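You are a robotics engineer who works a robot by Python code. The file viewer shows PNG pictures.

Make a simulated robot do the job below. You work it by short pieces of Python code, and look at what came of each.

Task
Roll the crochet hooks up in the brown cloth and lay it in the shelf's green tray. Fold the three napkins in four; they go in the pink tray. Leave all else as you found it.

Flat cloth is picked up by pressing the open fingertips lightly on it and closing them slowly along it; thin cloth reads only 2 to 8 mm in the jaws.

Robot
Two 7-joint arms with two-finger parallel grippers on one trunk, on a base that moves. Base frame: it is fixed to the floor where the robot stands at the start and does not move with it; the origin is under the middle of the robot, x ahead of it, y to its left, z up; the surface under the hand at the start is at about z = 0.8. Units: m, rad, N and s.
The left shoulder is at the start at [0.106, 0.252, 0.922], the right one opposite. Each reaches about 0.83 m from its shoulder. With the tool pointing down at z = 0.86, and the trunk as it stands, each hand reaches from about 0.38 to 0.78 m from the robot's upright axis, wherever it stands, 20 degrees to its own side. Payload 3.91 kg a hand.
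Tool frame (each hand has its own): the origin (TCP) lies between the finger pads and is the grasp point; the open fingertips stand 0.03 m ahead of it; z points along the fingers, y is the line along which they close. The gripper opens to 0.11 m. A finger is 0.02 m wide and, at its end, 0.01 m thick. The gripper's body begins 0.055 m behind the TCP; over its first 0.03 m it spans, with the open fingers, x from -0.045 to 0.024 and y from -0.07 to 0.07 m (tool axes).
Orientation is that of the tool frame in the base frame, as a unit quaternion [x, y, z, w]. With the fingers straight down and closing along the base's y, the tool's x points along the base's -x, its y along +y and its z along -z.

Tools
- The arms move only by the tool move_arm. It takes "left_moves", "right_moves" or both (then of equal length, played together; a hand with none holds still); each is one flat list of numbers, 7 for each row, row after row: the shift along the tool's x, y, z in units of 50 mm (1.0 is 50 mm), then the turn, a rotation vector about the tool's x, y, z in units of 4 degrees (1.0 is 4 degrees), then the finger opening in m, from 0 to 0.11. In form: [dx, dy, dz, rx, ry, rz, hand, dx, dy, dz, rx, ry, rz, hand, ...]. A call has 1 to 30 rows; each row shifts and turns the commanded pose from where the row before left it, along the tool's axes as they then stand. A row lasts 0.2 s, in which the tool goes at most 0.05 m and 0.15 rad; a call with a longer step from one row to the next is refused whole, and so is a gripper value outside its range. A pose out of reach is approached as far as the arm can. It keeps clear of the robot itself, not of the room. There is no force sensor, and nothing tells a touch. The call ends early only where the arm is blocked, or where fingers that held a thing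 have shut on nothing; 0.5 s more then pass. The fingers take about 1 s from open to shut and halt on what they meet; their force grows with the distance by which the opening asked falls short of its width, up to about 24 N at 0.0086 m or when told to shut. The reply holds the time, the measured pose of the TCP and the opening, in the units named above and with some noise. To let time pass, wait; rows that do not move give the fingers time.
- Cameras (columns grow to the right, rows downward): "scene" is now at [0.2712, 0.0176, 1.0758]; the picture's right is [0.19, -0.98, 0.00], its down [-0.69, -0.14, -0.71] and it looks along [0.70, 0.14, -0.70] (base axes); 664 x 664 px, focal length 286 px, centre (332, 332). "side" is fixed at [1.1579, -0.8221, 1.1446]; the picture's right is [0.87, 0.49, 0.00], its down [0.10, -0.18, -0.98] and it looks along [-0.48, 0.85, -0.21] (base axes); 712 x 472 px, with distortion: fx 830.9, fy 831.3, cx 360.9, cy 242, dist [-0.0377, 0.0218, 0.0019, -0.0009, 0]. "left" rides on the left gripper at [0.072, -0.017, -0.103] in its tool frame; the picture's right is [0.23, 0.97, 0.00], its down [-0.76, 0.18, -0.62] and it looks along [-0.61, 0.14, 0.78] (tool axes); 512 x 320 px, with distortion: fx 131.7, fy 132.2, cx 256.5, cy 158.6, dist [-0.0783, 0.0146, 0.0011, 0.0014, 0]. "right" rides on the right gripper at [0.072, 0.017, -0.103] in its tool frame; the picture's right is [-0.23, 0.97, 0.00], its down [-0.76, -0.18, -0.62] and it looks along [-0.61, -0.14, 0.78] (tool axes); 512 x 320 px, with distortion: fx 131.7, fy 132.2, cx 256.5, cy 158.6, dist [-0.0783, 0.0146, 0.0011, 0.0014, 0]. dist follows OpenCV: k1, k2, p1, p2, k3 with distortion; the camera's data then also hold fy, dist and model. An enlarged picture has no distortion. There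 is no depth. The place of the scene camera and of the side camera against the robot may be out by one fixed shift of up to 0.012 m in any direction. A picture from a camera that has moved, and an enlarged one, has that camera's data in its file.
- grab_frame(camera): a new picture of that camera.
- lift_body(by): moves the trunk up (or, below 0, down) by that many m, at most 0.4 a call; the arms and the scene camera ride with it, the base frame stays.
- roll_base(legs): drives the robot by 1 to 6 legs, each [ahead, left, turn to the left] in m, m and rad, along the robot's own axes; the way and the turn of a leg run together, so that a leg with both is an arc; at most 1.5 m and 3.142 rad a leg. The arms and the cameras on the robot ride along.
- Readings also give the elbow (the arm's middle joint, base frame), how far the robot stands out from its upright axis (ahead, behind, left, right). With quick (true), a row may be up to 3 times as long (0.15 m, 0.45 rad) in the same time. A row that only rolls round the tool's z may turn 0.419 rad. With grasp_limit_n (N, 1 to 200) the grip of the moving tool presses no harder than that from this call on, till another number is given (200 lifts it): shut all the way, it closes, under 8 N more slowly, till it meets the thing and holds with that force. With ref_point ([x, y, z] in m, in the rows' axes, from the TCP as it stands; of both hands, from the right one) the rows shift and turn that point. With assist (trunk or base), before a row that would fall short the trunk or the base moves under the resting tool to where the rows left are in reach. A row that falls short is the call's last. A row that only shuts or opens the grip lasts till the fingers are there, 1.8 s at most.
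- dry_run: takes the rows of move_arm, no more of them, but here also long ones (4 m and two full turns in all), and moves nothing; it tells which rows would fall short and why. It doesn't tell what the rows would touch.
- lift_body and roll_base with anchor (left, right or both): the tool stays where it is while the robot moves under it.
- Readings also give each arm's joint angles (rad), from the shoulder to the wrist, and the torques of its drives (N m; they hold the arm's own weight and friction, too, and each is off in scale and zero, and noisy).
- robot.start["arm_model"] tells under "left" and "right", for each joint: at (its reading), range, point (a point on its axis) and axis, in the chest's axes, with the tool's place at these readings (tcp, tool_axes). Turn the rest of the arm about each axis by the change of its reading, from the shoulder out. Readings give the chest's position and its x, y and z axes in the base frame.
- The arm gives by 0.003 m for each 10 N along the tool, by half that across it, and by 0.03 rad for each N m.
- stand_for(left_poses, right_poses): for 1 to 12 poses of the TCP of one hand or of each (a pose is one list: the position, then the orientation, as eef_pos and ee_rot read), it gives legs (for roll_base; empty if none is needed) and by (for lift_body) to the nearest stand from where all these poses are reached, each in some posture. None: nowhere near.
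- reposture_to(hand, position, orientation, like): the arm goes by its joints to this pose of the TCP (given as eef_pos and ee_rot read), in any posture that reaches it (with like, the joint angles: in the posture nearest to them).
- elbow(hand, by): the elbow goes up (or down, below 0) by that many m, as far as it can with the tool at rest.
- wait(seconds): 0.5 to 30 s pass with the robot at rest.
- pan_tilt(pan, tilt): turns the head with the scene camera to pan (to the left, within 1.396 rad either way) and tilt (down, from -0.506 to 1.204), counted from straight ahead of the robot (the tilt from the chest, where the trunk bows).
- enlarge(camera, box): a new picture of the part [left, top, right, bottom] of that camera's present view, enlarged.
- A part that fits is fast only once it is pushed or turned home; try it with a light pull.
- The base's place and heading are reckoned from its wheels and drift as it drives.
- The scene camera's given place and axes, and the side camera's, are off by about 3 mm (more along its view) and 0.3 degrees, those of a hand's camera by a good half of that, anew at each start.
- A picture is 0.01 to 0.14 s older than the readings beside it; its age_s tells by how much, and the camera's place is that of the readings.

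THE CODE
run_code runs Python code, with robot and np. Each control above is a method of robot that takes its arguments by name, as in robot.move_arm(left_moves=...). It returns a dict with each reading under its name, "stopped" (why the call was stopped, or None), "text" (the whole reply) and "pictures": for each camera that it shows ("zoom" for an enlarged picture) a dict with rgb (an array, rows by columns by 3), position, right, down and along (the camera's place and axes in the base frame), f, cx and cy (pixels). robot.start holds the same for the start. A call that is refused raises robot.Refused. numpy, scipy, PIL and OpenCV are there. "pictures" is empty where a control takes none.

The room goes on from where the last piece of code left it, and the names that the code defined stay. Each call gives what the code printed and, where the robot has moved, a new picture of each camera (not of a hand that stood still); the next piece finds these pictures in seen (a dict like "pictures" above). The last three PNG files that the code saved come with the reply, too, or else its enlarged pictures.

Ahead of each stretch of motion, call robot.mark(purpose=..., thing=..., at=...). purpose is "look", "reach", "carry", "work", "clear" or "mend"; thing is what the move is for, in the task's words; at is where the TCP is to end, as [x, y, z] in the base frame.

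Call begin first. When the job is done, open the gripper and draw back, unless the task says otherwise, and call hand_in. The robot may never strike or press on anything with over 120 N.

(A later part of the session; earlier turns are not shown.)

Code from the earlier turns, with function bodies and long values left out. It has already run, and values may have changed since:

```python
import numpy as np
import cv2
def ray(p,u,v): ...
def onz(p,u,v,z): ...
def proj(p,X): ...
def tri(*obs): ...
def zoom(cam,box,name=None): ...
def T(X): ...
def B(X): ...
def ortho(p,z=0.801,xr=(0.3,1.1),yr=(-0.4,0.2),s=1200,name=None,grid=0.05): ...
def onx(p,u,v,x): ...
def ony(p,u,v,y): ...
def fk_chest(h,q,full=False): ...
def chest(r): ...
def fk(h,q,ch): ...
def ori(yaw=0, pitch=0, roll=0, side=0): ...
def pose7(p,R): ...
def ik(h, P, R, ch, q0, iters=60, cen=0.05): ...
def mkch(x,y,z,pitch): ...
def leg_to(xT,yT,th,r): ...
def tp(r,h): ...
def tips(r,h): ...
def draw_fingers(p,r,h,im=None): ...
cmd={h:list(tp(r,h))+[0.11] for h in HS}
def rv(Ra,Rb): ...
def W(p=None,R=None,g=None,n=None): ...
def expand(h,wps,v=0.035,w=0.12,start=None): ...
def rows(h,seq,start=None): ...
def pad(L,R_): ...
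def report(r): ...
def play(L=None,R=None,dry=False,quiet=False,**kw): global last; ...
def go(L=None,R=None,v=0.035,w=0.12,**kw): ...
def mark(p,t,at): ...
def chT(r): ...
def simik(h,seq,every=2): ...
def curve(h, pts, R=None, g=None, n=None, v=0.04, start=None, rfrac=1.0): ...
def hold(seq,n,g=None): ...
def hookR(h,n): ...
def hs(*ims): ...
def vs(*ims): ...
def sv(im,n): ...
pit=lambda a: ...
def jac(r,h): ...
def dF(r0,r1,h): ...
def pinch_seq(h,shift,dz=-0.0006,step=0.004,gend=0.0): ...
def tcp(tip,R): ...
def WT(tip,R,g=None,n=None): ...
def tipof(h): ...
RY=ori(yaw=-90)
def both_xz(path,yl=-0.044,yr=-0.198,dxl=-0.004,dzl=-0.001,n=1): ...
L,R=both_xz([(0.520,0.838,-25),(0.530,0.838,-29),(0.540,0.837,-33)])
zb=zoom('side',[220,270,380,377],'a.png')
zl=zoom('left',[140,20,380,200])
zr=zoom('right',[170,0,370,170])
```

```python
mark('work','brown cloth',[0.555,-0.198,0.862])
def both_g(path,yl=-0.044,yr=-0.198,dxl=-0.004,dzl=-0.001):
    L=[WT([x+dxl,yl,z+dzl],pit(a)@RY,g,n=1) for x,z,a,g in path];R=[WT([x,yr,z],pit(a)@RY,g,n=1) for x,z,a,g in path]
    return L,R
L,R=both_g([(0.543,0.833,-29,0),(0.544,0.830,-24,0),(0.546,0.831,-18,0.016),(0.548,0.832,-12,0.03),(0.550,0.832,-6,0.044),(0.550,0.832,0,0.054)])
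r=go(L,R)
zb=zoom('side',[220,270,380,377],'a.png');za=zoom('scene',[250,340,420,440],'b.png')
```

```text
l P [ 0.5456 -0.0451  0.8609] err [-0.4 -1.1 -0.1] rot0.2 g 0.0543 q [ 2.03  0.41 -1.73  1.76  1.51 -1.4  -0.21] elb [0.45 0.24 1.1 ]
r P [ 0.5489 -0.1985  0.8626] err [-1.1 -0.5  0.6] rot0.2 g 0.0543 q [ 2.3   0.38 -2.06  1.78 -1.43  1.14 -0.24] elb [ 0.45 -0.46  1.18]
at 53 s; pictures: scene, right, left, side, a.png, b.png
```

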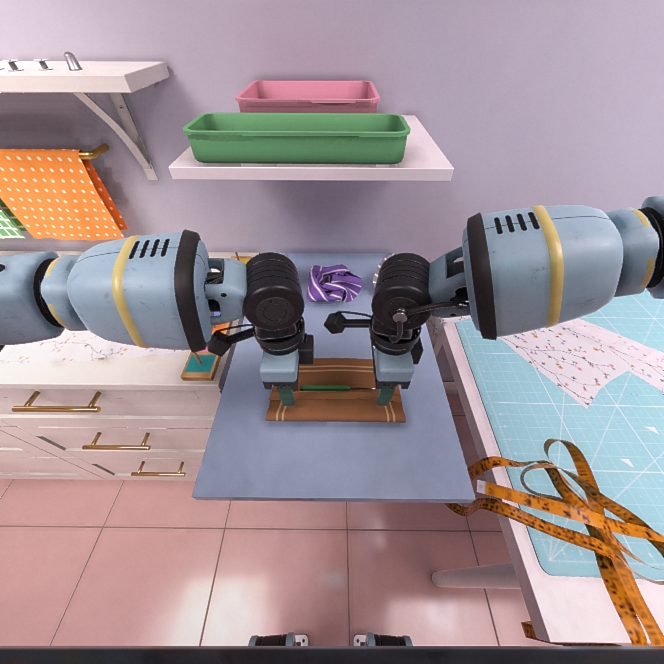

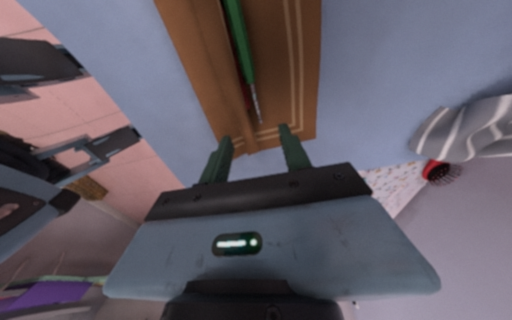

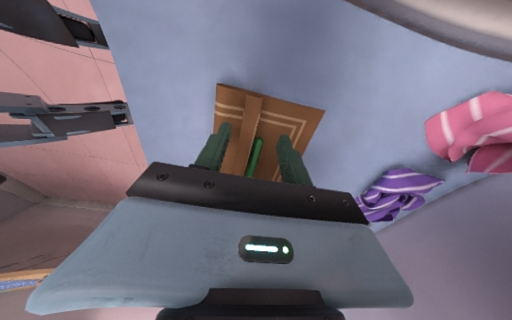

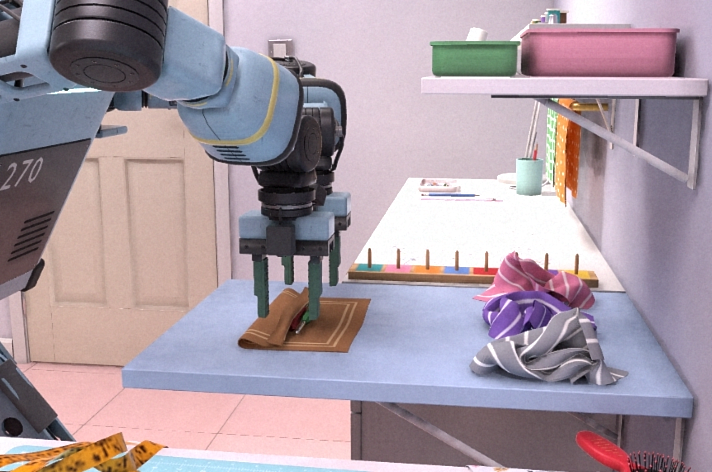

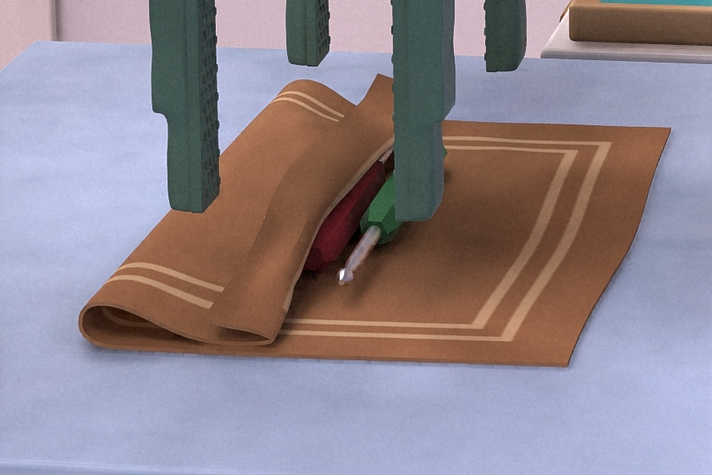

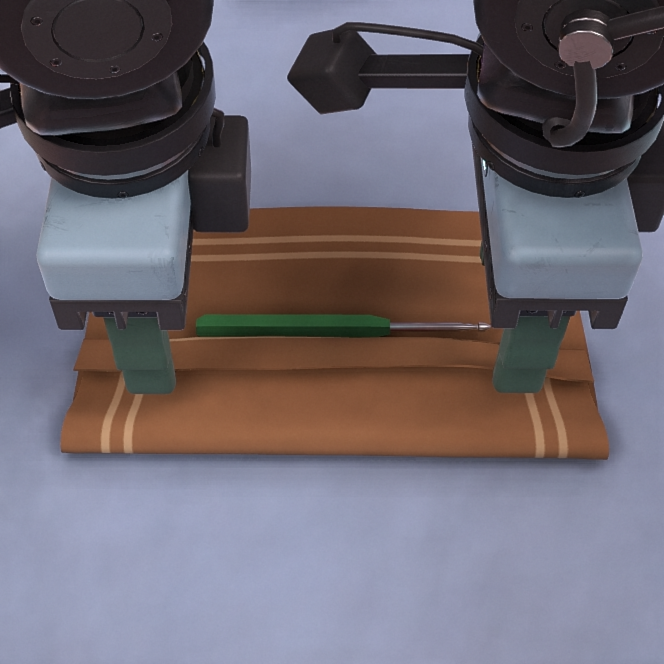

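```python
zr=zoom('right',[170,40,330,170]);zl=zoom('left',[190,70,330,185])
sv(vs(cv2.resize(zl['rgb'],None,fx=1.5,fy=1.5),cv2.resize(zr['rgb'],None,fx=1.5,fy=1.5)),'a.png')
zb=zoom('side',[230,280,340,355],'b.png')
sv(hs(ortho(zl,z=0.816,xr=(0.47,0.6),yr=(-0.12,0.03),s=3400,grid=0.01),ortho(zr,z=0.816,xr=(0.47,0.6),yr=(-0.25,-0.1),s=3400,grid=0.01)),'c.png')
```

```text
at 53 s; pictures: a.png, b.png, c.png
```

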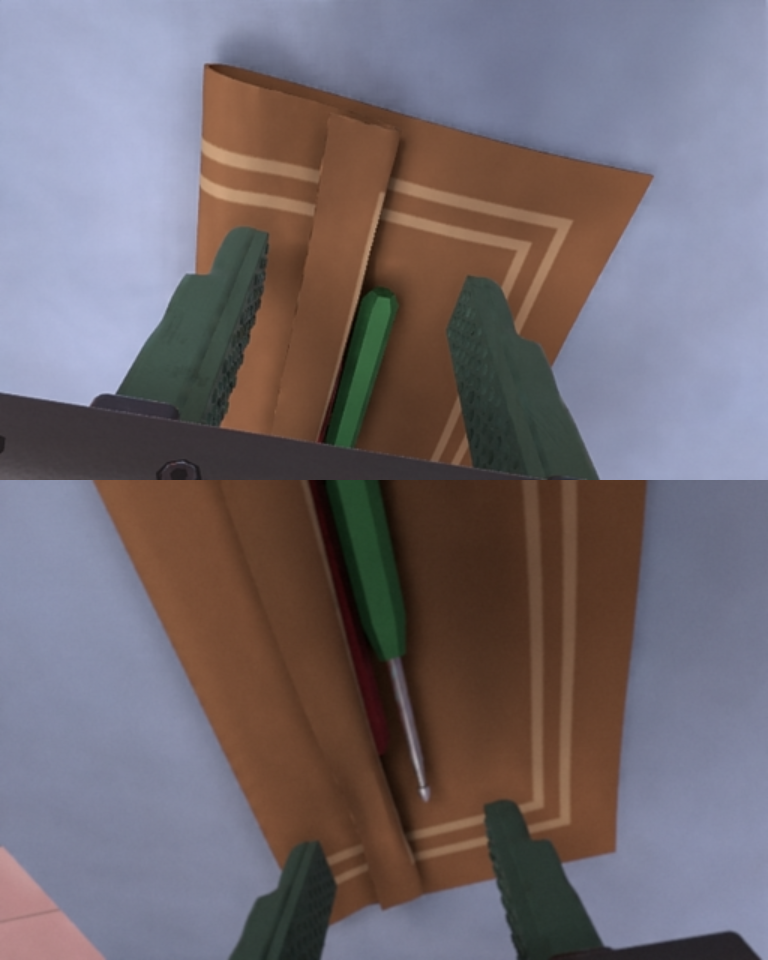

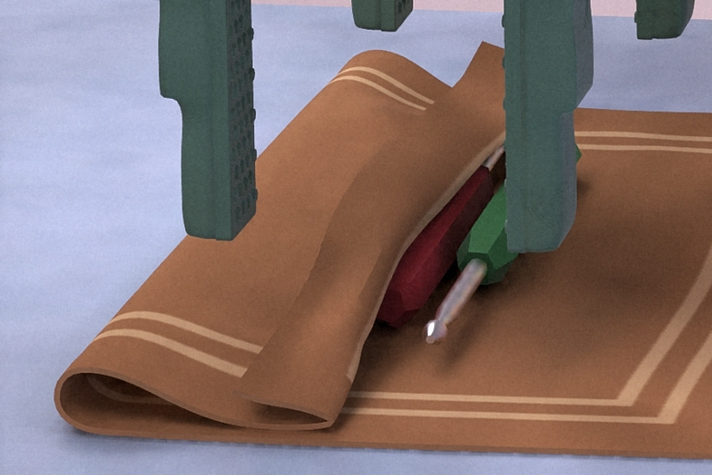

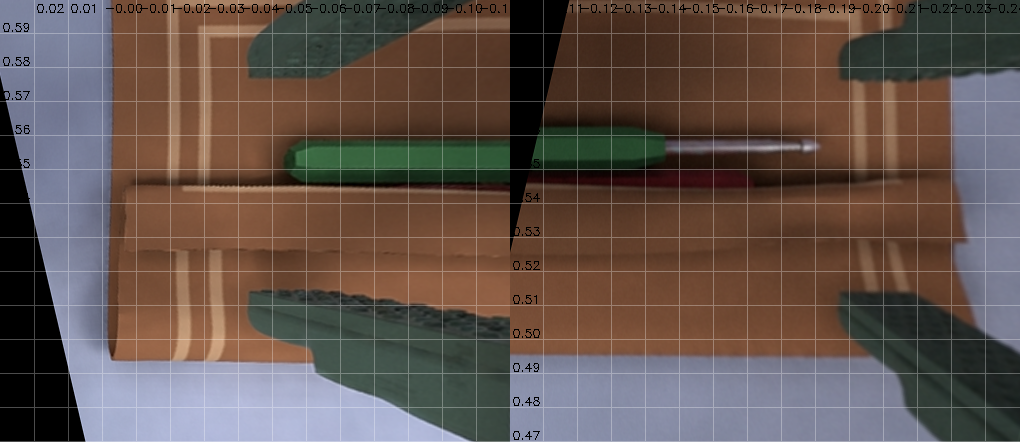

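```python
def trT(*o):
    X,e=tri(*o);return T(X),e
print('L corner',trT((zb,484,42),(zl,330/1.5,116/1.5)))
print('R corner',trT((zb,238,394),(zr,382/1.5,430/1.5)))
print('L stripe/hem',trT((zb,436,100),(zl,320/1.5,176/1.5)))
for n,u,v,y in [('hem edge mid',355,175,-0.11),('hem edge',318,255,-0.17),('edge',290,305,-0.198),('crease',377,310,-0.198),('flap',235,350,-0.215),('crease mid',410,238,-0.16)]: print(n,ony(zb,u,v,y))
```

```text
L corner (array([ 0.5265, -0.0066,  0.8201]), [0.0001, 0.0001])
R corner (array([ 0.5259, -0.2391,  0.8106]), [0.0014, 0.0014])
L stripe/hem (array([ 0.5227, -0.026 ,  0.8108]), [0.0039, 0.0039])
hem edge mid [ 0.5186 -0.11    0.8173]
hem edge [ 0.5244 -0.17    0.8179]
edge [ 0.5252 -0.198   0.816 ]
crease [ 0.5431 -0.198   0.8157]
flap [ 0.518  -0.215   0.8118]
crease mid [ 0.5417 -0.16    0.8192]
at 53 s; pictures: none, as the robot has not moved
```

```python
mark('work','brown cloth',[0.59,-0.02,0.85])
g=0.054
L=[WT([x+g/2,y,z],RY,n=1) for x,y,z in [(0.520,-0.03,0.826),(0.5215,-0.02,0.819),(0.523,-0.02,0.8148),(0.527,-0.02,0.8145),(0.533,-0.02,0.8165),(0.540,-0.02,0.8195),(0.548,-0.02,0.821),(0.556,-0.02,0.820)]]
r=go(L)
zb=zoom('side',[230,270,370,365],'a.png');za=zoom('scene',[250,340,420,440],'b.png');zl=zoom('left',[170,60,330,185],'c.png')
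```

```text
l P [ 0.5828 -0.0205  0.8496] err [-0.2 -0.5 -0.4] rot0.2 g 0.0543 q [ 2.02  0.43 -1.74  1.64  1.52 -1.38 -0.36] elb [0.45 0.25 1.1 ]
r P [ 0.5491 -0.1985  0.8625] err [-0.9 -0.5  0.5] rot0.3 g 0.0543 q [ 2.3   0.38 -2.06  1.78 -1.43  1.14 -0.25] elb [ 0.45 -0.46  1.18]
at 55 s; pictures: scene, left, side, a.png, b.png, c.png
```

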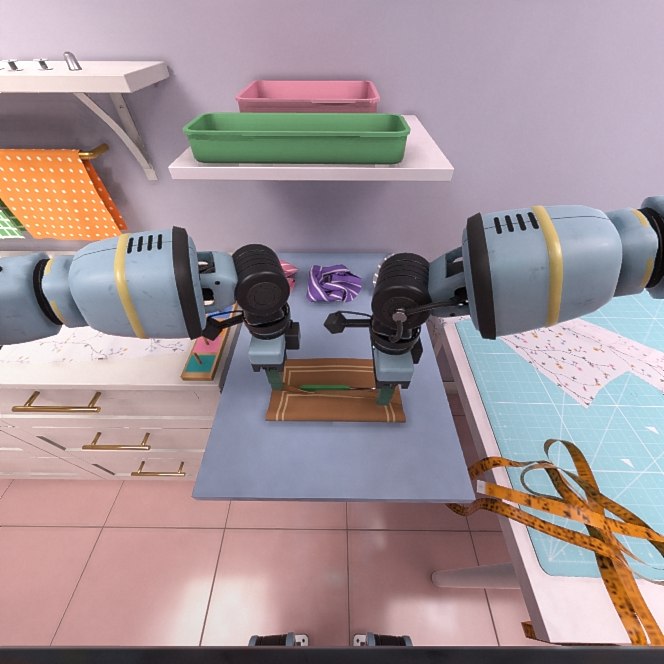

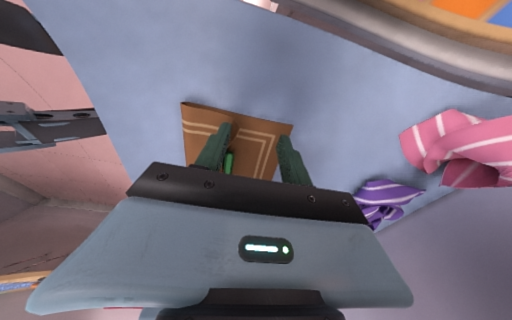

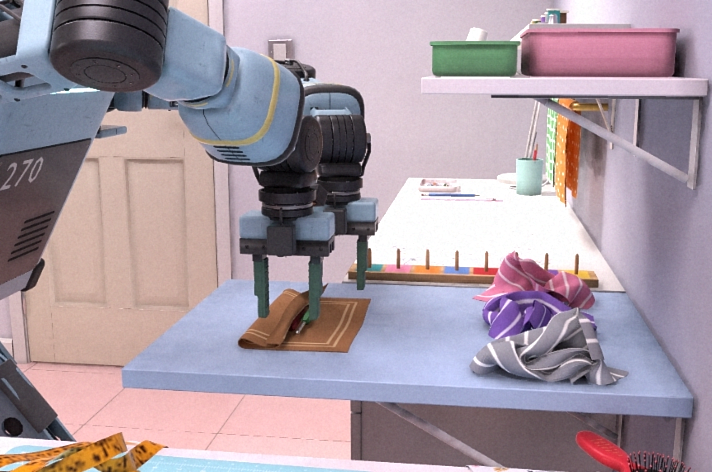

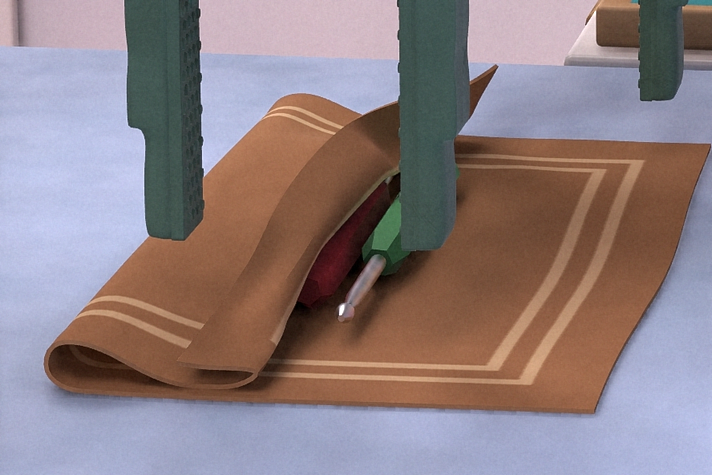

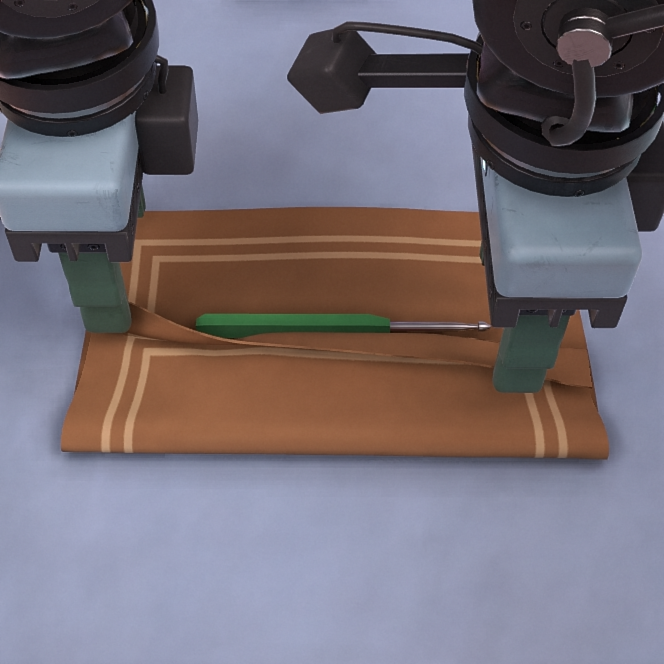

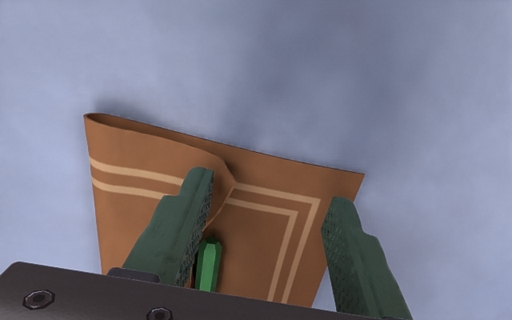

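```python
mark('work','brown cloth',[0.60,-0.188,0.845])
L=[WT([x+g/2,y,z],RY,n=1) for x,y,z in [(0.562,-0.02,0.818),(0.565,-0.02,0.814),(0.566,-0.02,0.811),(0.566,-0.02,0.811),(0.566,-0.024,0.814),(0.566,-0.03,0.817),(0.566,-0.035,0.818),(0.566,-0.035,0.818),(0.568,-0.035,0.816),(0.57,-0.035,0.812)]]
R=[WT([x+g/2,y,z],RY,n=1) for x,y,z in [(0.523,-0.192,0.824),(0.525,-0.188,0.8195),(0.528,-0.188,0.8185),(0.535,-0.188,0.819),(0.543,-0.188,0.820),(0.551,-0.19,0.820),(0.559,-0.195,0.819),(0.565,-0.205,0.817),(0.568,-0.21,0.814),(0.570,-0.212,0.811)]]
r=go(L,R)
zb=zoom('side',[230,270,370,365],'a.png');za=zoom('scene',[250,340,420,440],'b.png');zr=zoom('right',[150,20,330,170],'c.png')
```

```text
l P [ 0.5965 -0.0356  0.8421] err [-0.5 -0.6  0.1] rot0.2 g 0.0543 q [ 2.01  0.37 -1.75  1.55  1.52 -1.37 -0.39] elb [0.46 0.23 1.1 ]
r P [ 0.5973 -0.2122  0.8409] err [ 0.3 -0.2 -0.1] rot0.2 g 0.0543 q [ 2.23  0.36 -2.07  1.58 -1.4   1.13 -0.42] elb [ 0.46 -0.46  1.16]
at 57 s; pictures: scene, right, left, side, a.png, b.png, c.png
```

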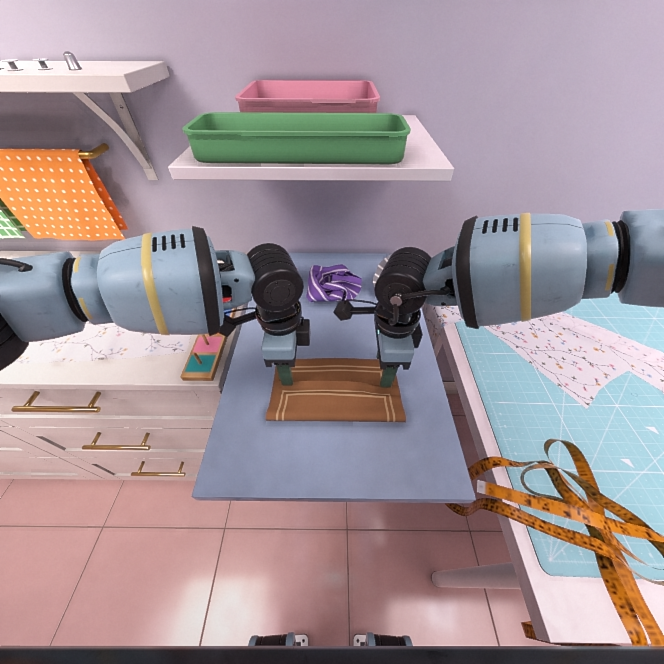

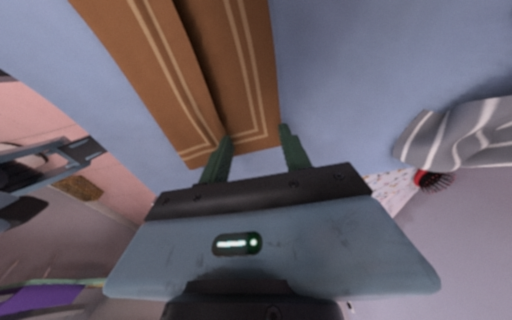

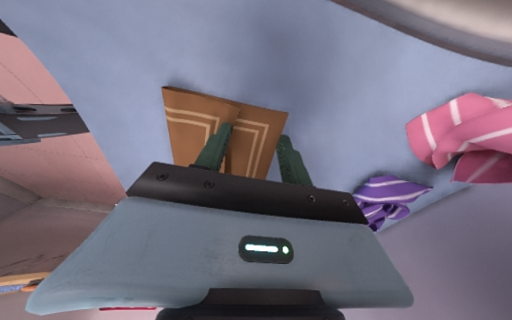

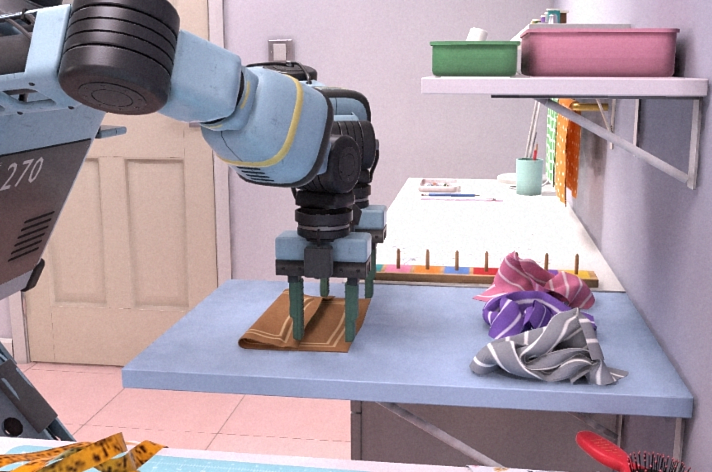

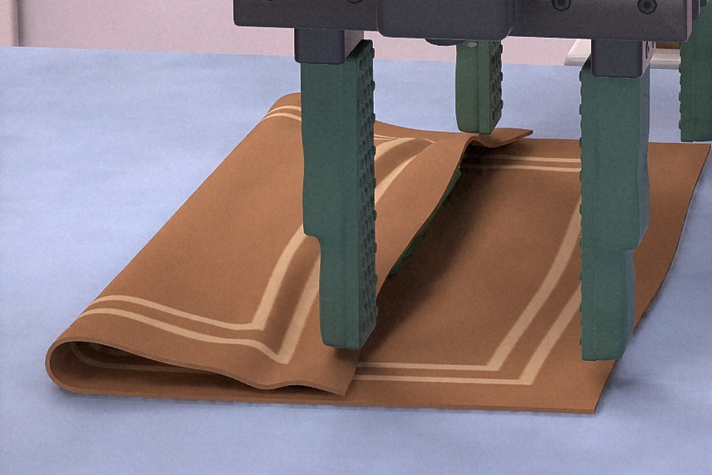

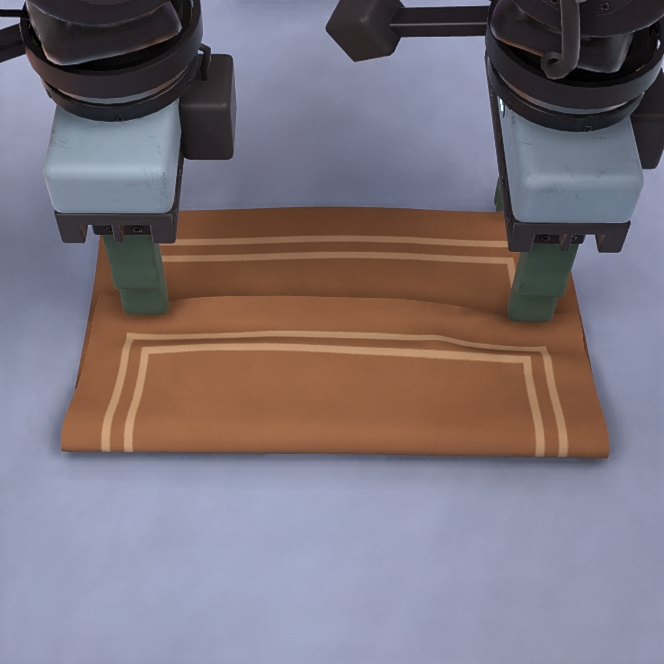

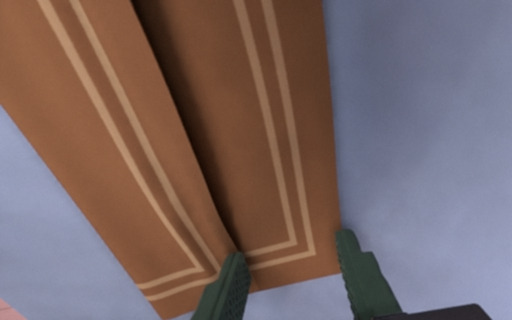

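```python
zr=zoom('right',[130,0,330,170]);zl=zoom('left',[150,70,330,185])
sv(hs(ortho(zl,z=0.812,xr=(0.47,0.64),yr=(-0.10,0.02),s=3400,grid=0.01),ortho(zr,z=0.818,xr=(0.47,0.64),yr=(-0.25,-0.07),s=3400,grid=0.01)),'c.png')
ortho(za,z=0.818,xr=(0.47,0.64),yr=(-0.25,0.02),s=3400,grid=0.01,name='b.png')
def GR(h,a,b):
    # closing along x, pitch a, body leaning outward by b
    return pit(a)@ori(side=(-b if h=='left' else b))@ori().T@RY
def GP(h,x,y,z,a,b,g,d=0.0,n=1):
    R=GR(h,a,b);ax=pit(a)@np.array([0,0,-1.])
    return WT(np.array([x,y,z])+d*ax,R,g,n)
bL,bR=12,20
print(GR('left',0,bL)[:,2],GR('right',0,bR)[:,2])
go([GP('left',0.526,-0.088,0.83,0,bL,0.08,n=5),GP('left',0.526,-0.088,0.808,0,bL,0.08)],[GP('right',0.526,-0.155,0.83,0,bR,0.08,n=5),GP('right',0.526,-0.155,0.809,0,bR,0.08)],dry=True)
go([GP('left',0.51,-0.088,0.825,-40,bL,0.04,d=0.012,n=9)],[GP('right',0.51,-0.14,0.825,35,bR,0.05,d=0.012,n=9)],dry=True)
go([GP('left',0.51,-0.088,0.825,35,bL,0.04,d=0.012,n=9)],[GP('right',0.51,-0.14,0.825,-40,bR,0.05,d=0.012,n=9)],dry=True)
```

```text
[ 0.     -0.2079 -0.9781] [ 0.      0.342  -0.9397]
6 rows: every row is in reach
9 rows: every row is in reach
9 rows: every row is in reach
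at 57 s; pictures: scene, side, c.png, b.png
```

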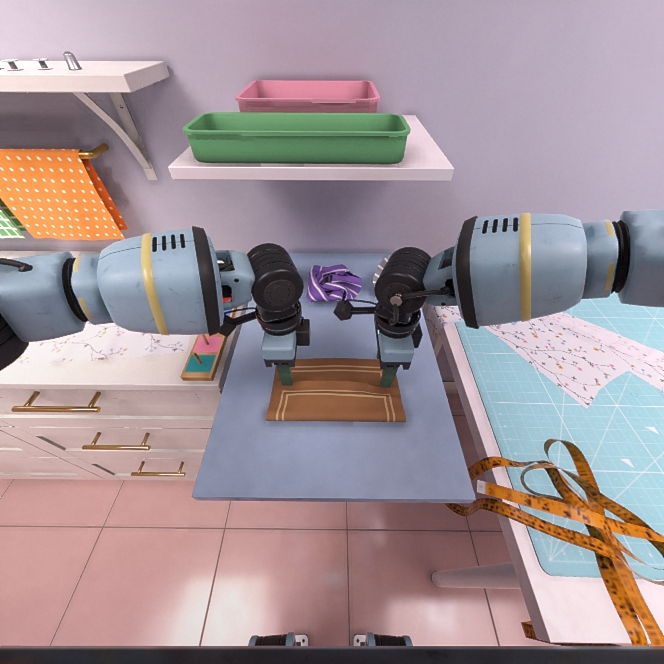

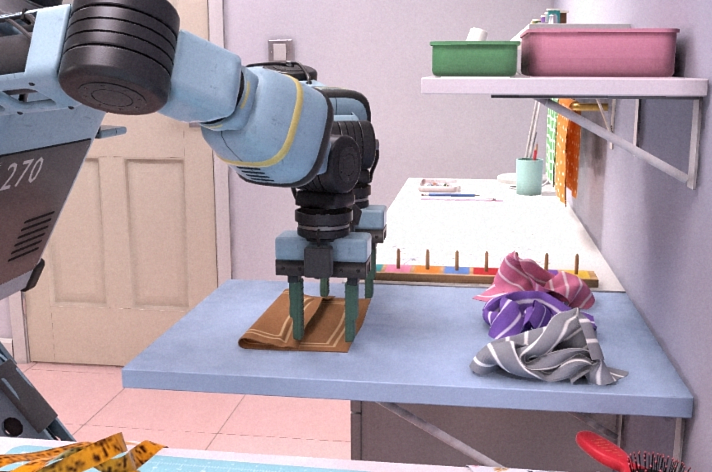

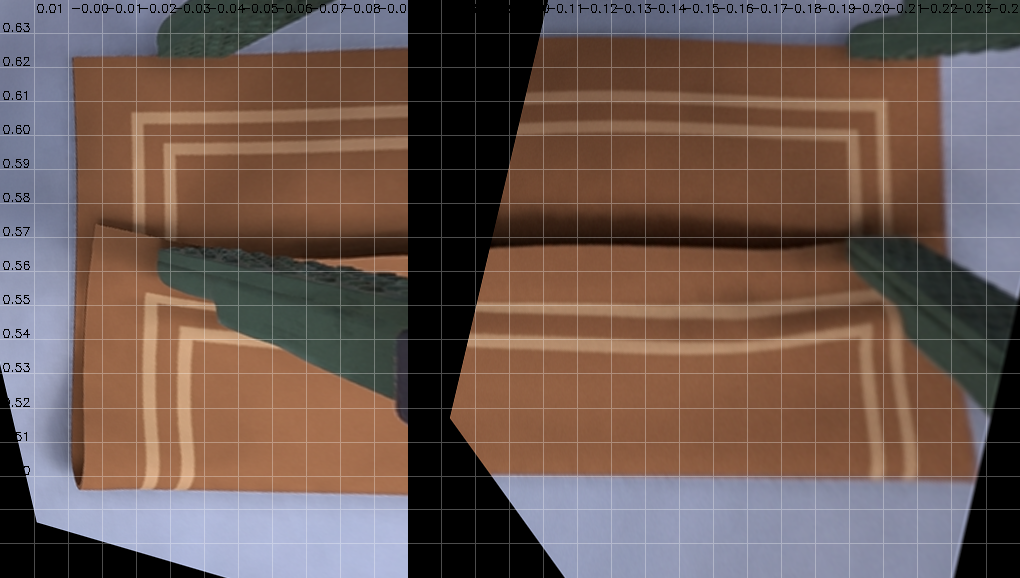

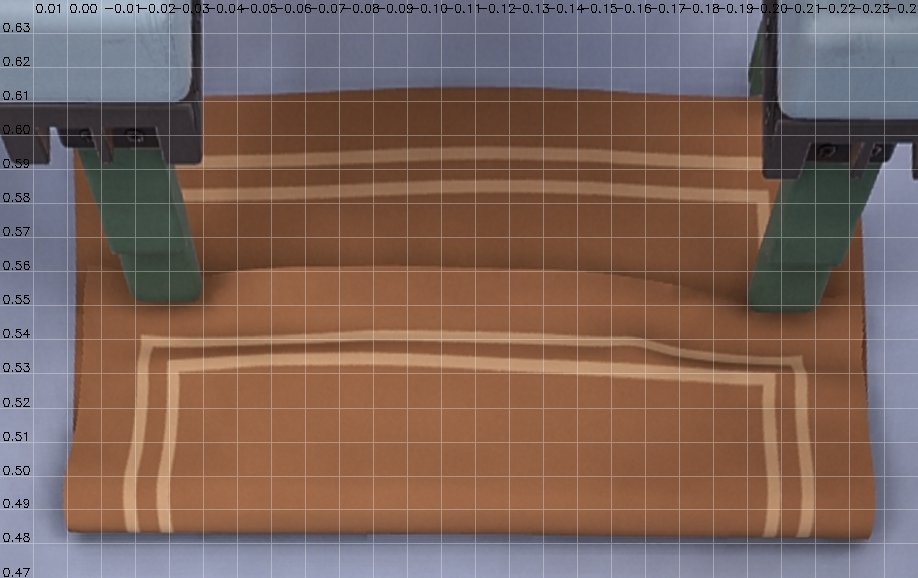

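```python
mark('reach','brown cloth',[0.522,-0.082,0.862])
Rl=GR('left',0,bL);Rr=GR('right',0,bR)
Lq=curve('left',[cmd['left'][0]+[0,0,0.035],tcp([0.54,-0.075,0.845],Rl),tcp([0.5215,-0.09,0.833],Rl)],Rl,0.082,n=6)
Rq=curve('right',[cmd['right'][0]+[0,0,0.035],tcp([0.54,-0.165,0.845],Rr),tcp([0.525,-0.152,0.833],Rr)],Rr,0.082,n=6)
r=play(Lq,Rq)
zb=zoom('side',[220,260,370,360],'a.png');za=zoom('scene',[250,330,420,440],'b.png')
zr=zoom('right',[150,30,350,180]);zl=zoom('left',[160,40,350,185])
sv(hs(zl['rgb'],zr['rgb']),'c.png')
```

```text
l P [ 0.5207 -0.0851  0.8625] err [-0.8 -1.3  0.2] rot0.3 g 0.0823 q [ 1.99  0.43 -1.69  1.86  1.49 -1.23 -0.15] elb [0.45 0.25 1.09]
r P [ 0.5249 -0.1623  0.8615] err [-0.1 -0.1  0.3] rot0.2 g 0.0823 q [ 2.22  0.51 -2.    1.92 -1.48  0.85 -0.23] elb [ 0.44 -0.5   1.15]
at 59 s; pictures: scene, right, left, side, a.png, b.png, c.png
```

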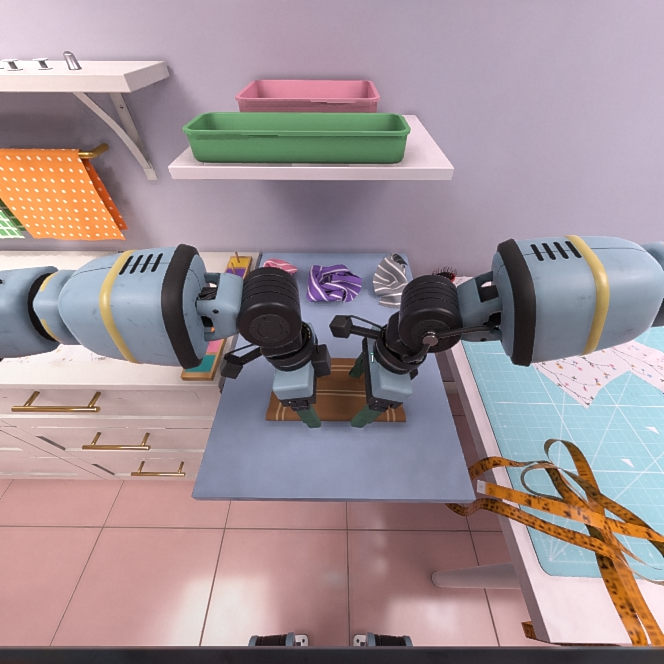

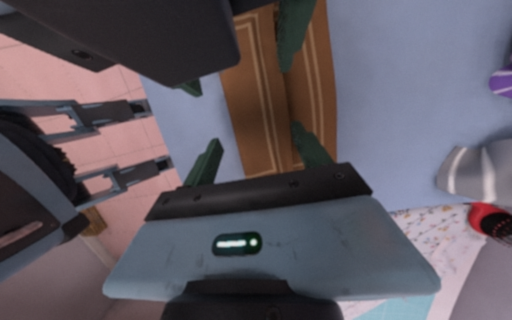

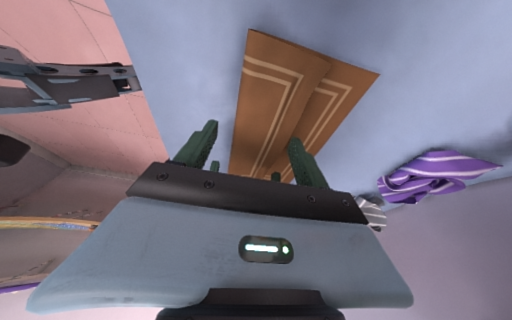

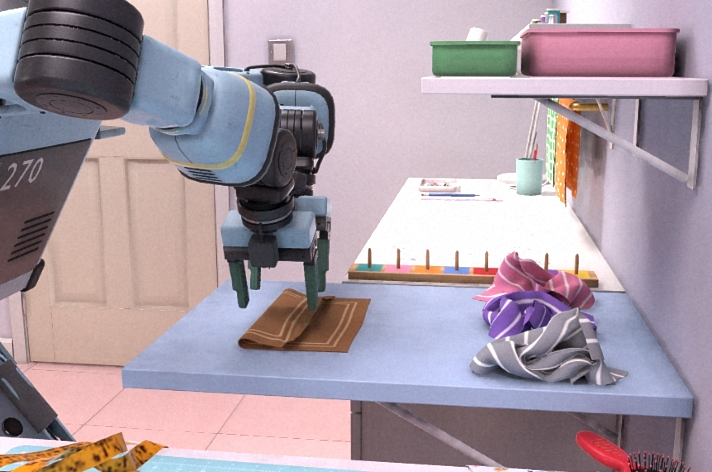

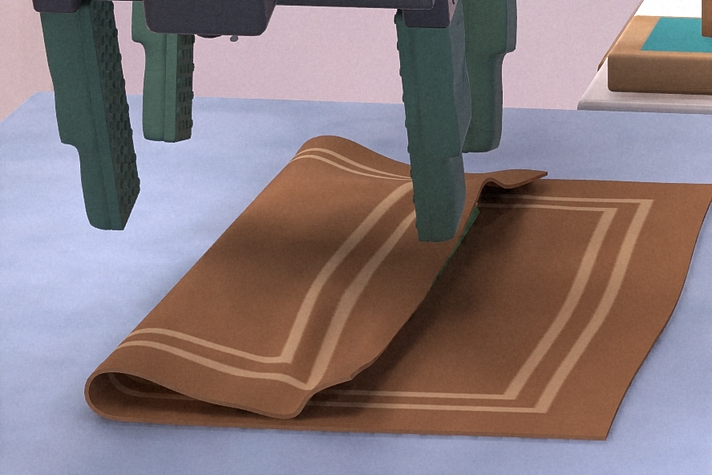

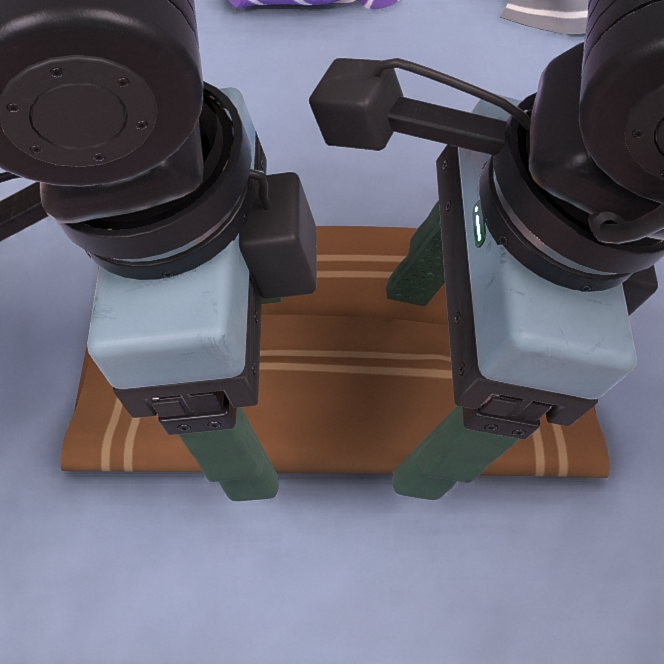

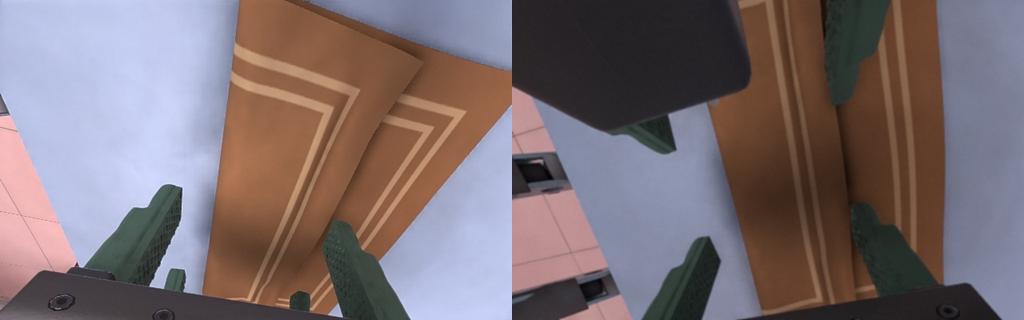

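```python
mark('work','brown cloth',[0.522,-0.084,0.837])
r=go([GP('left',0.5225,-0.09,z,0,bL,0.082) for z in (0.824,0.817,0.811,0.8068)],[GP('right',0.5245,-0.152,z,0,bR,0.082) for z in (0.826,0.819,0.813,0.8095)])
zb=zoom('side',[220,260,370,360],'a.png');za=zoom('scene',[250,330,420,440],'b.png')
zr=zoom('right',[150,30,350,180]);zl=zoom('left',[160,40,350,185])
sv(hs(zl['rgb'],zr['rgb']),'c.png')
```

```text
l P [ 0.5217 -0.0844  0.8363] err [-0.8 -0.6  0.2] rot0.3 g 0.0823 q [ 1.94  0.43 -1.72  1.83  1.45 -1.2  -0.16] elb [0.45 0.25 1.07]
r P [ 0.5244 -0.1623  0.838 ] err [-0.1 -0.1  0.3] rot0.2 g 0.0823 q [ 2.18  0.5  -2.02  1.9  -1.53  0.82 -0.22] elb [ 0.44 -0.5   1.14]
at 60 s; pictures: scene, right, left, side, a.png, b.png, c.png
```

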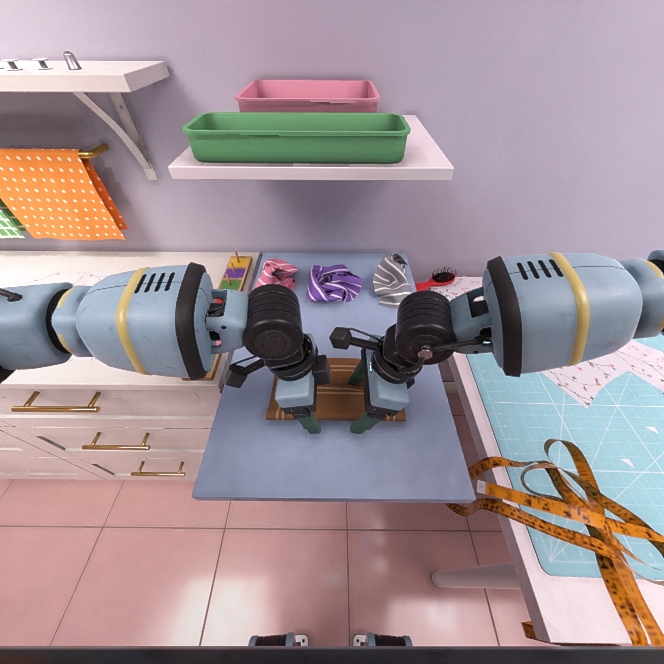

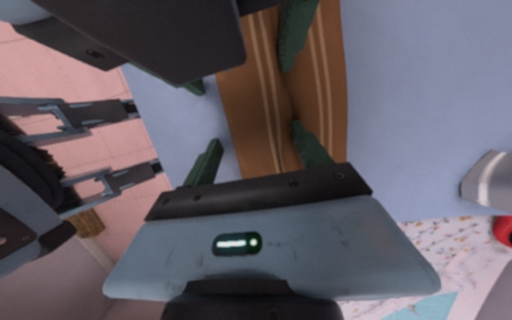

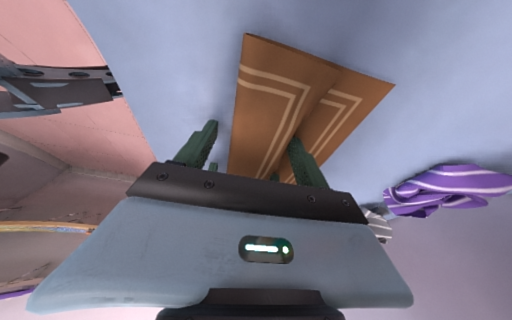

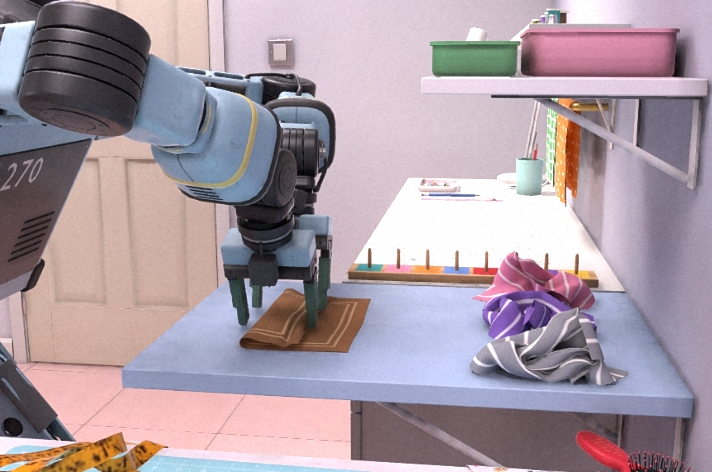

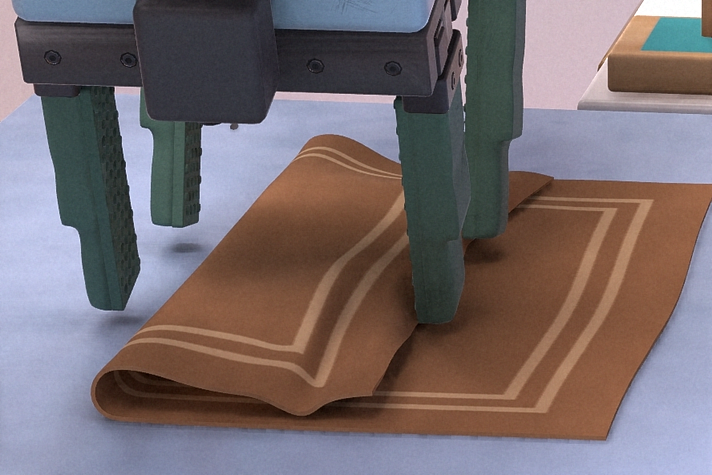

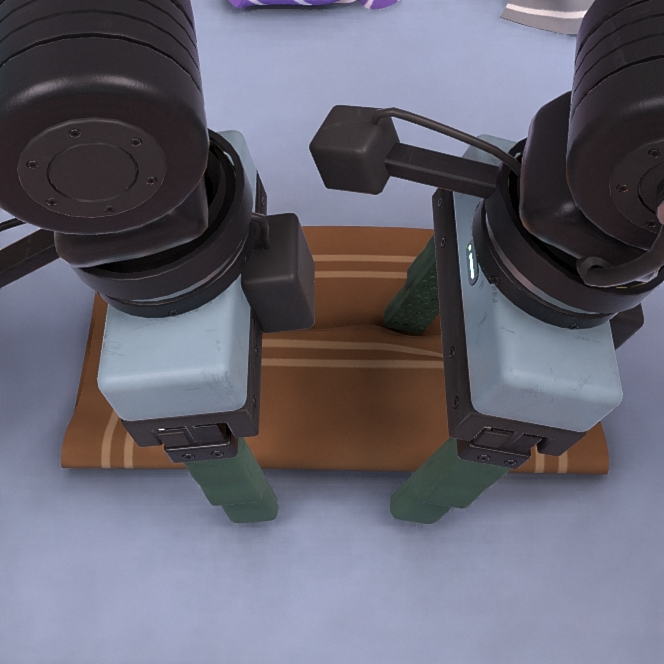

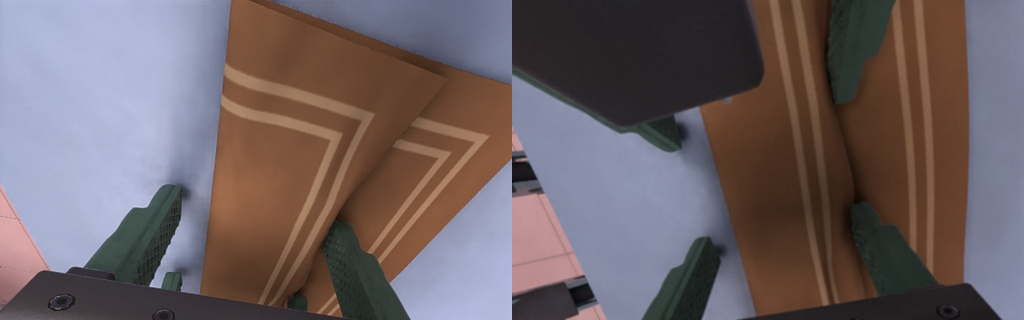

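```python
def sq(h,rear,g,z,a=0):
    y,b=(-0.09,bL) if h=='left' else (-0.152,bR)
    return GP(h,rear+g/2,y,z,a,b,g)
steps=[(0.486,0.076),(0.490,0.070),(0.491,0.065),(0.491,0.060),(0.491,0.055),(0.491,0.050)]
r=go([sq('left',x,g,0.8068) for x,g in steps],[sq('right',x+0.003,g,0.8092) for x,g in steps],grasp_limit_n=9)
zb=zoom('side',[220,260,370,360],'a.png');za=zoom('scene',[250,330,420,440],'b.png')
zr=zoom('right',[150,30,350,180]);zl=zoom('left',[160,20,350,185])
sv(hs(zl['rgb'],zr['rgb']),'c.png')
```

```text
l P [ 0.5153 -0.0845  0.8364] err [-0.7 -0.7  0.3] rot0.2 g 0.0585 q [ 1.94  0.43 -1.72  1.86  1.44 -1.2  -0.14] elb [0.45 0.25 1.08]
r P [ 0.5192 -0.1623  0.8372] err [ 0.2 -0.1 -0.2] rot0.2 g 0.0585 q [ 2.17  0.5  -2.02  1.92 -1.54  0.82 -0.2 ] elb [ 0.44 -0.5   1.14]
at 63 s; pictures: scene, right, left, side, a.png, b.png, c.png
```

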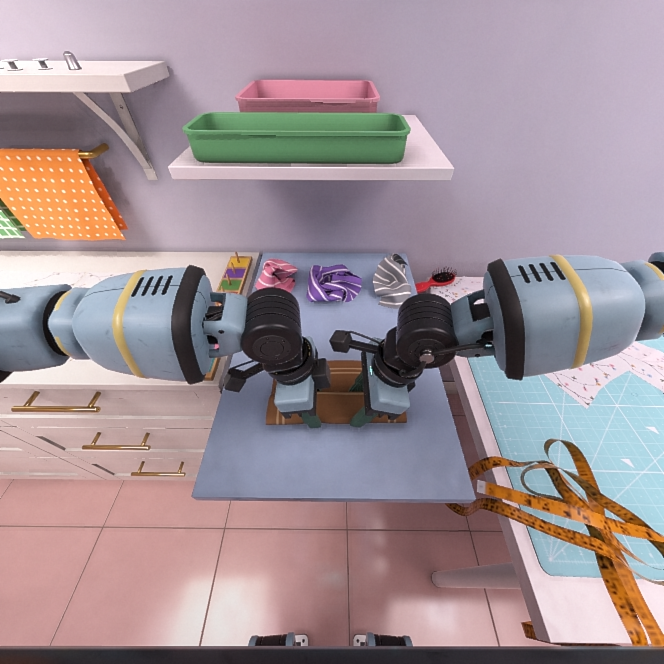

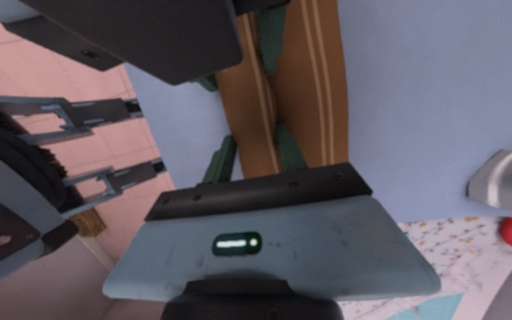

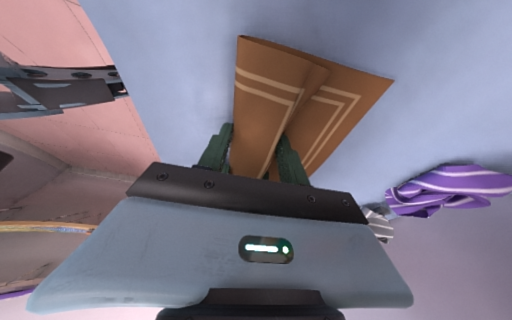

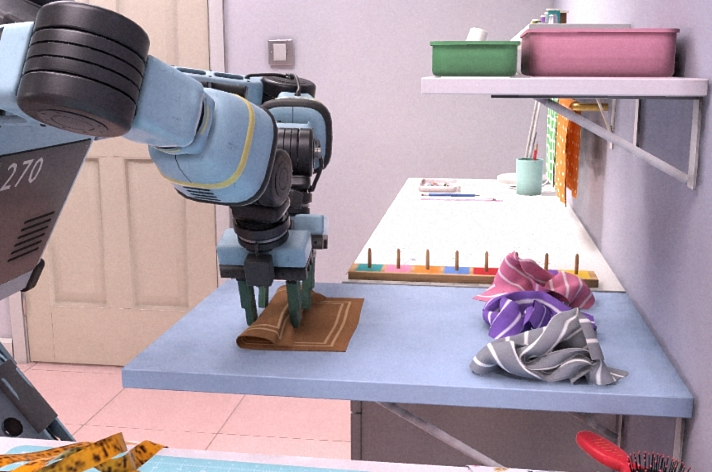

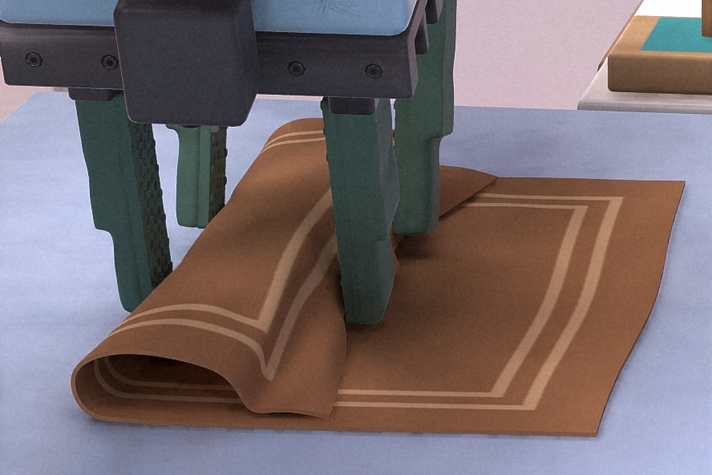

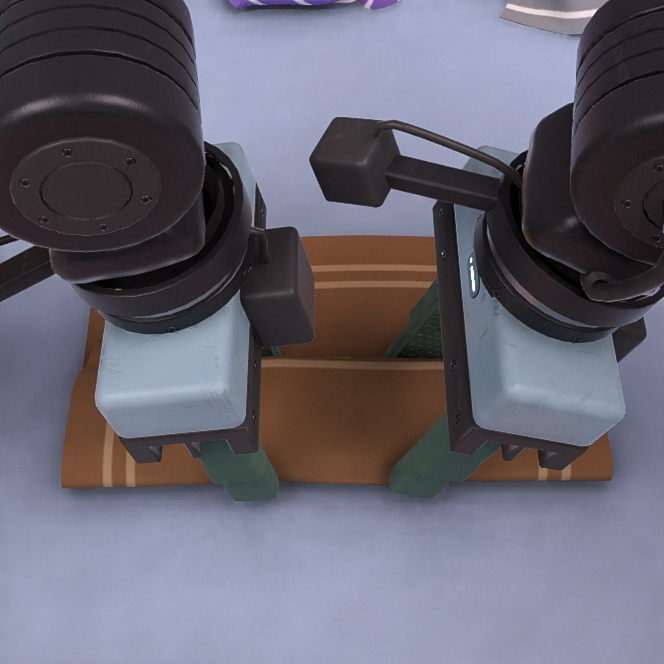

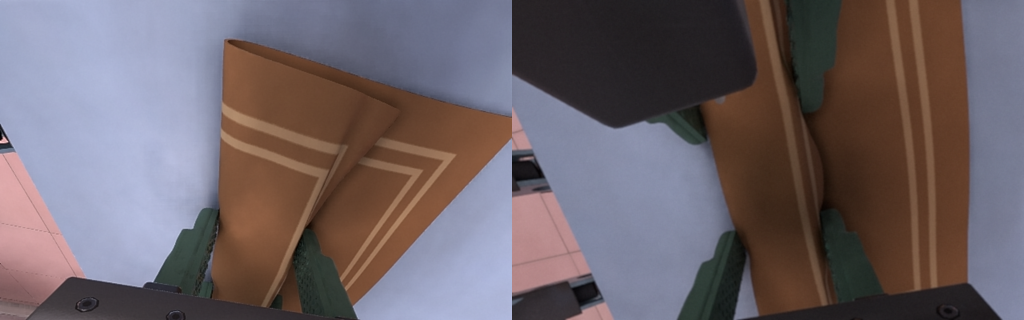

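```python
steps=[(0.488,0.048),(0.488,0.044),(0.488,0.040)]
r=go([sq('left',x,g,0.8068) for x,g in steps]+[W(n=2)],[sq('right',x+0.003,g,0.8092) for x,g in steps]+[W(n=2)],grasp_limit_n=18)
zb=zoom('side',[220,260,370,360],'a.png');za=zoom('scene',[250,330,420,440],'b.png')
zr=zoom('right',[150,30,350,180]);zl=zoom('left',[160,20,350,185])
sv(hs(zl['rgb'],zr['rgb']),'c.png')
```

```text
l P [ 0.5079 -0.0845  0.8365] err [-0.1 -0.7  0.4] rot0.3 g 0.0403 q [ 1.94  0.44 -1.72  1.89  1.42 -1.2  -0.11] elb [0.45 0.25 1.07]
r P [ 0.5112 -0.1625  0.8376] err [ 0.2 -0.2  0.2] rot0.2 g 0.04 q [ 2.18  0.5  -2.02  1.95 -1.56  0.82 -0.17] elb [ 0.44 -0.5   1.14]
at 64 s; pictures: scene, right, left, side, a.png, b.png, c.png
```

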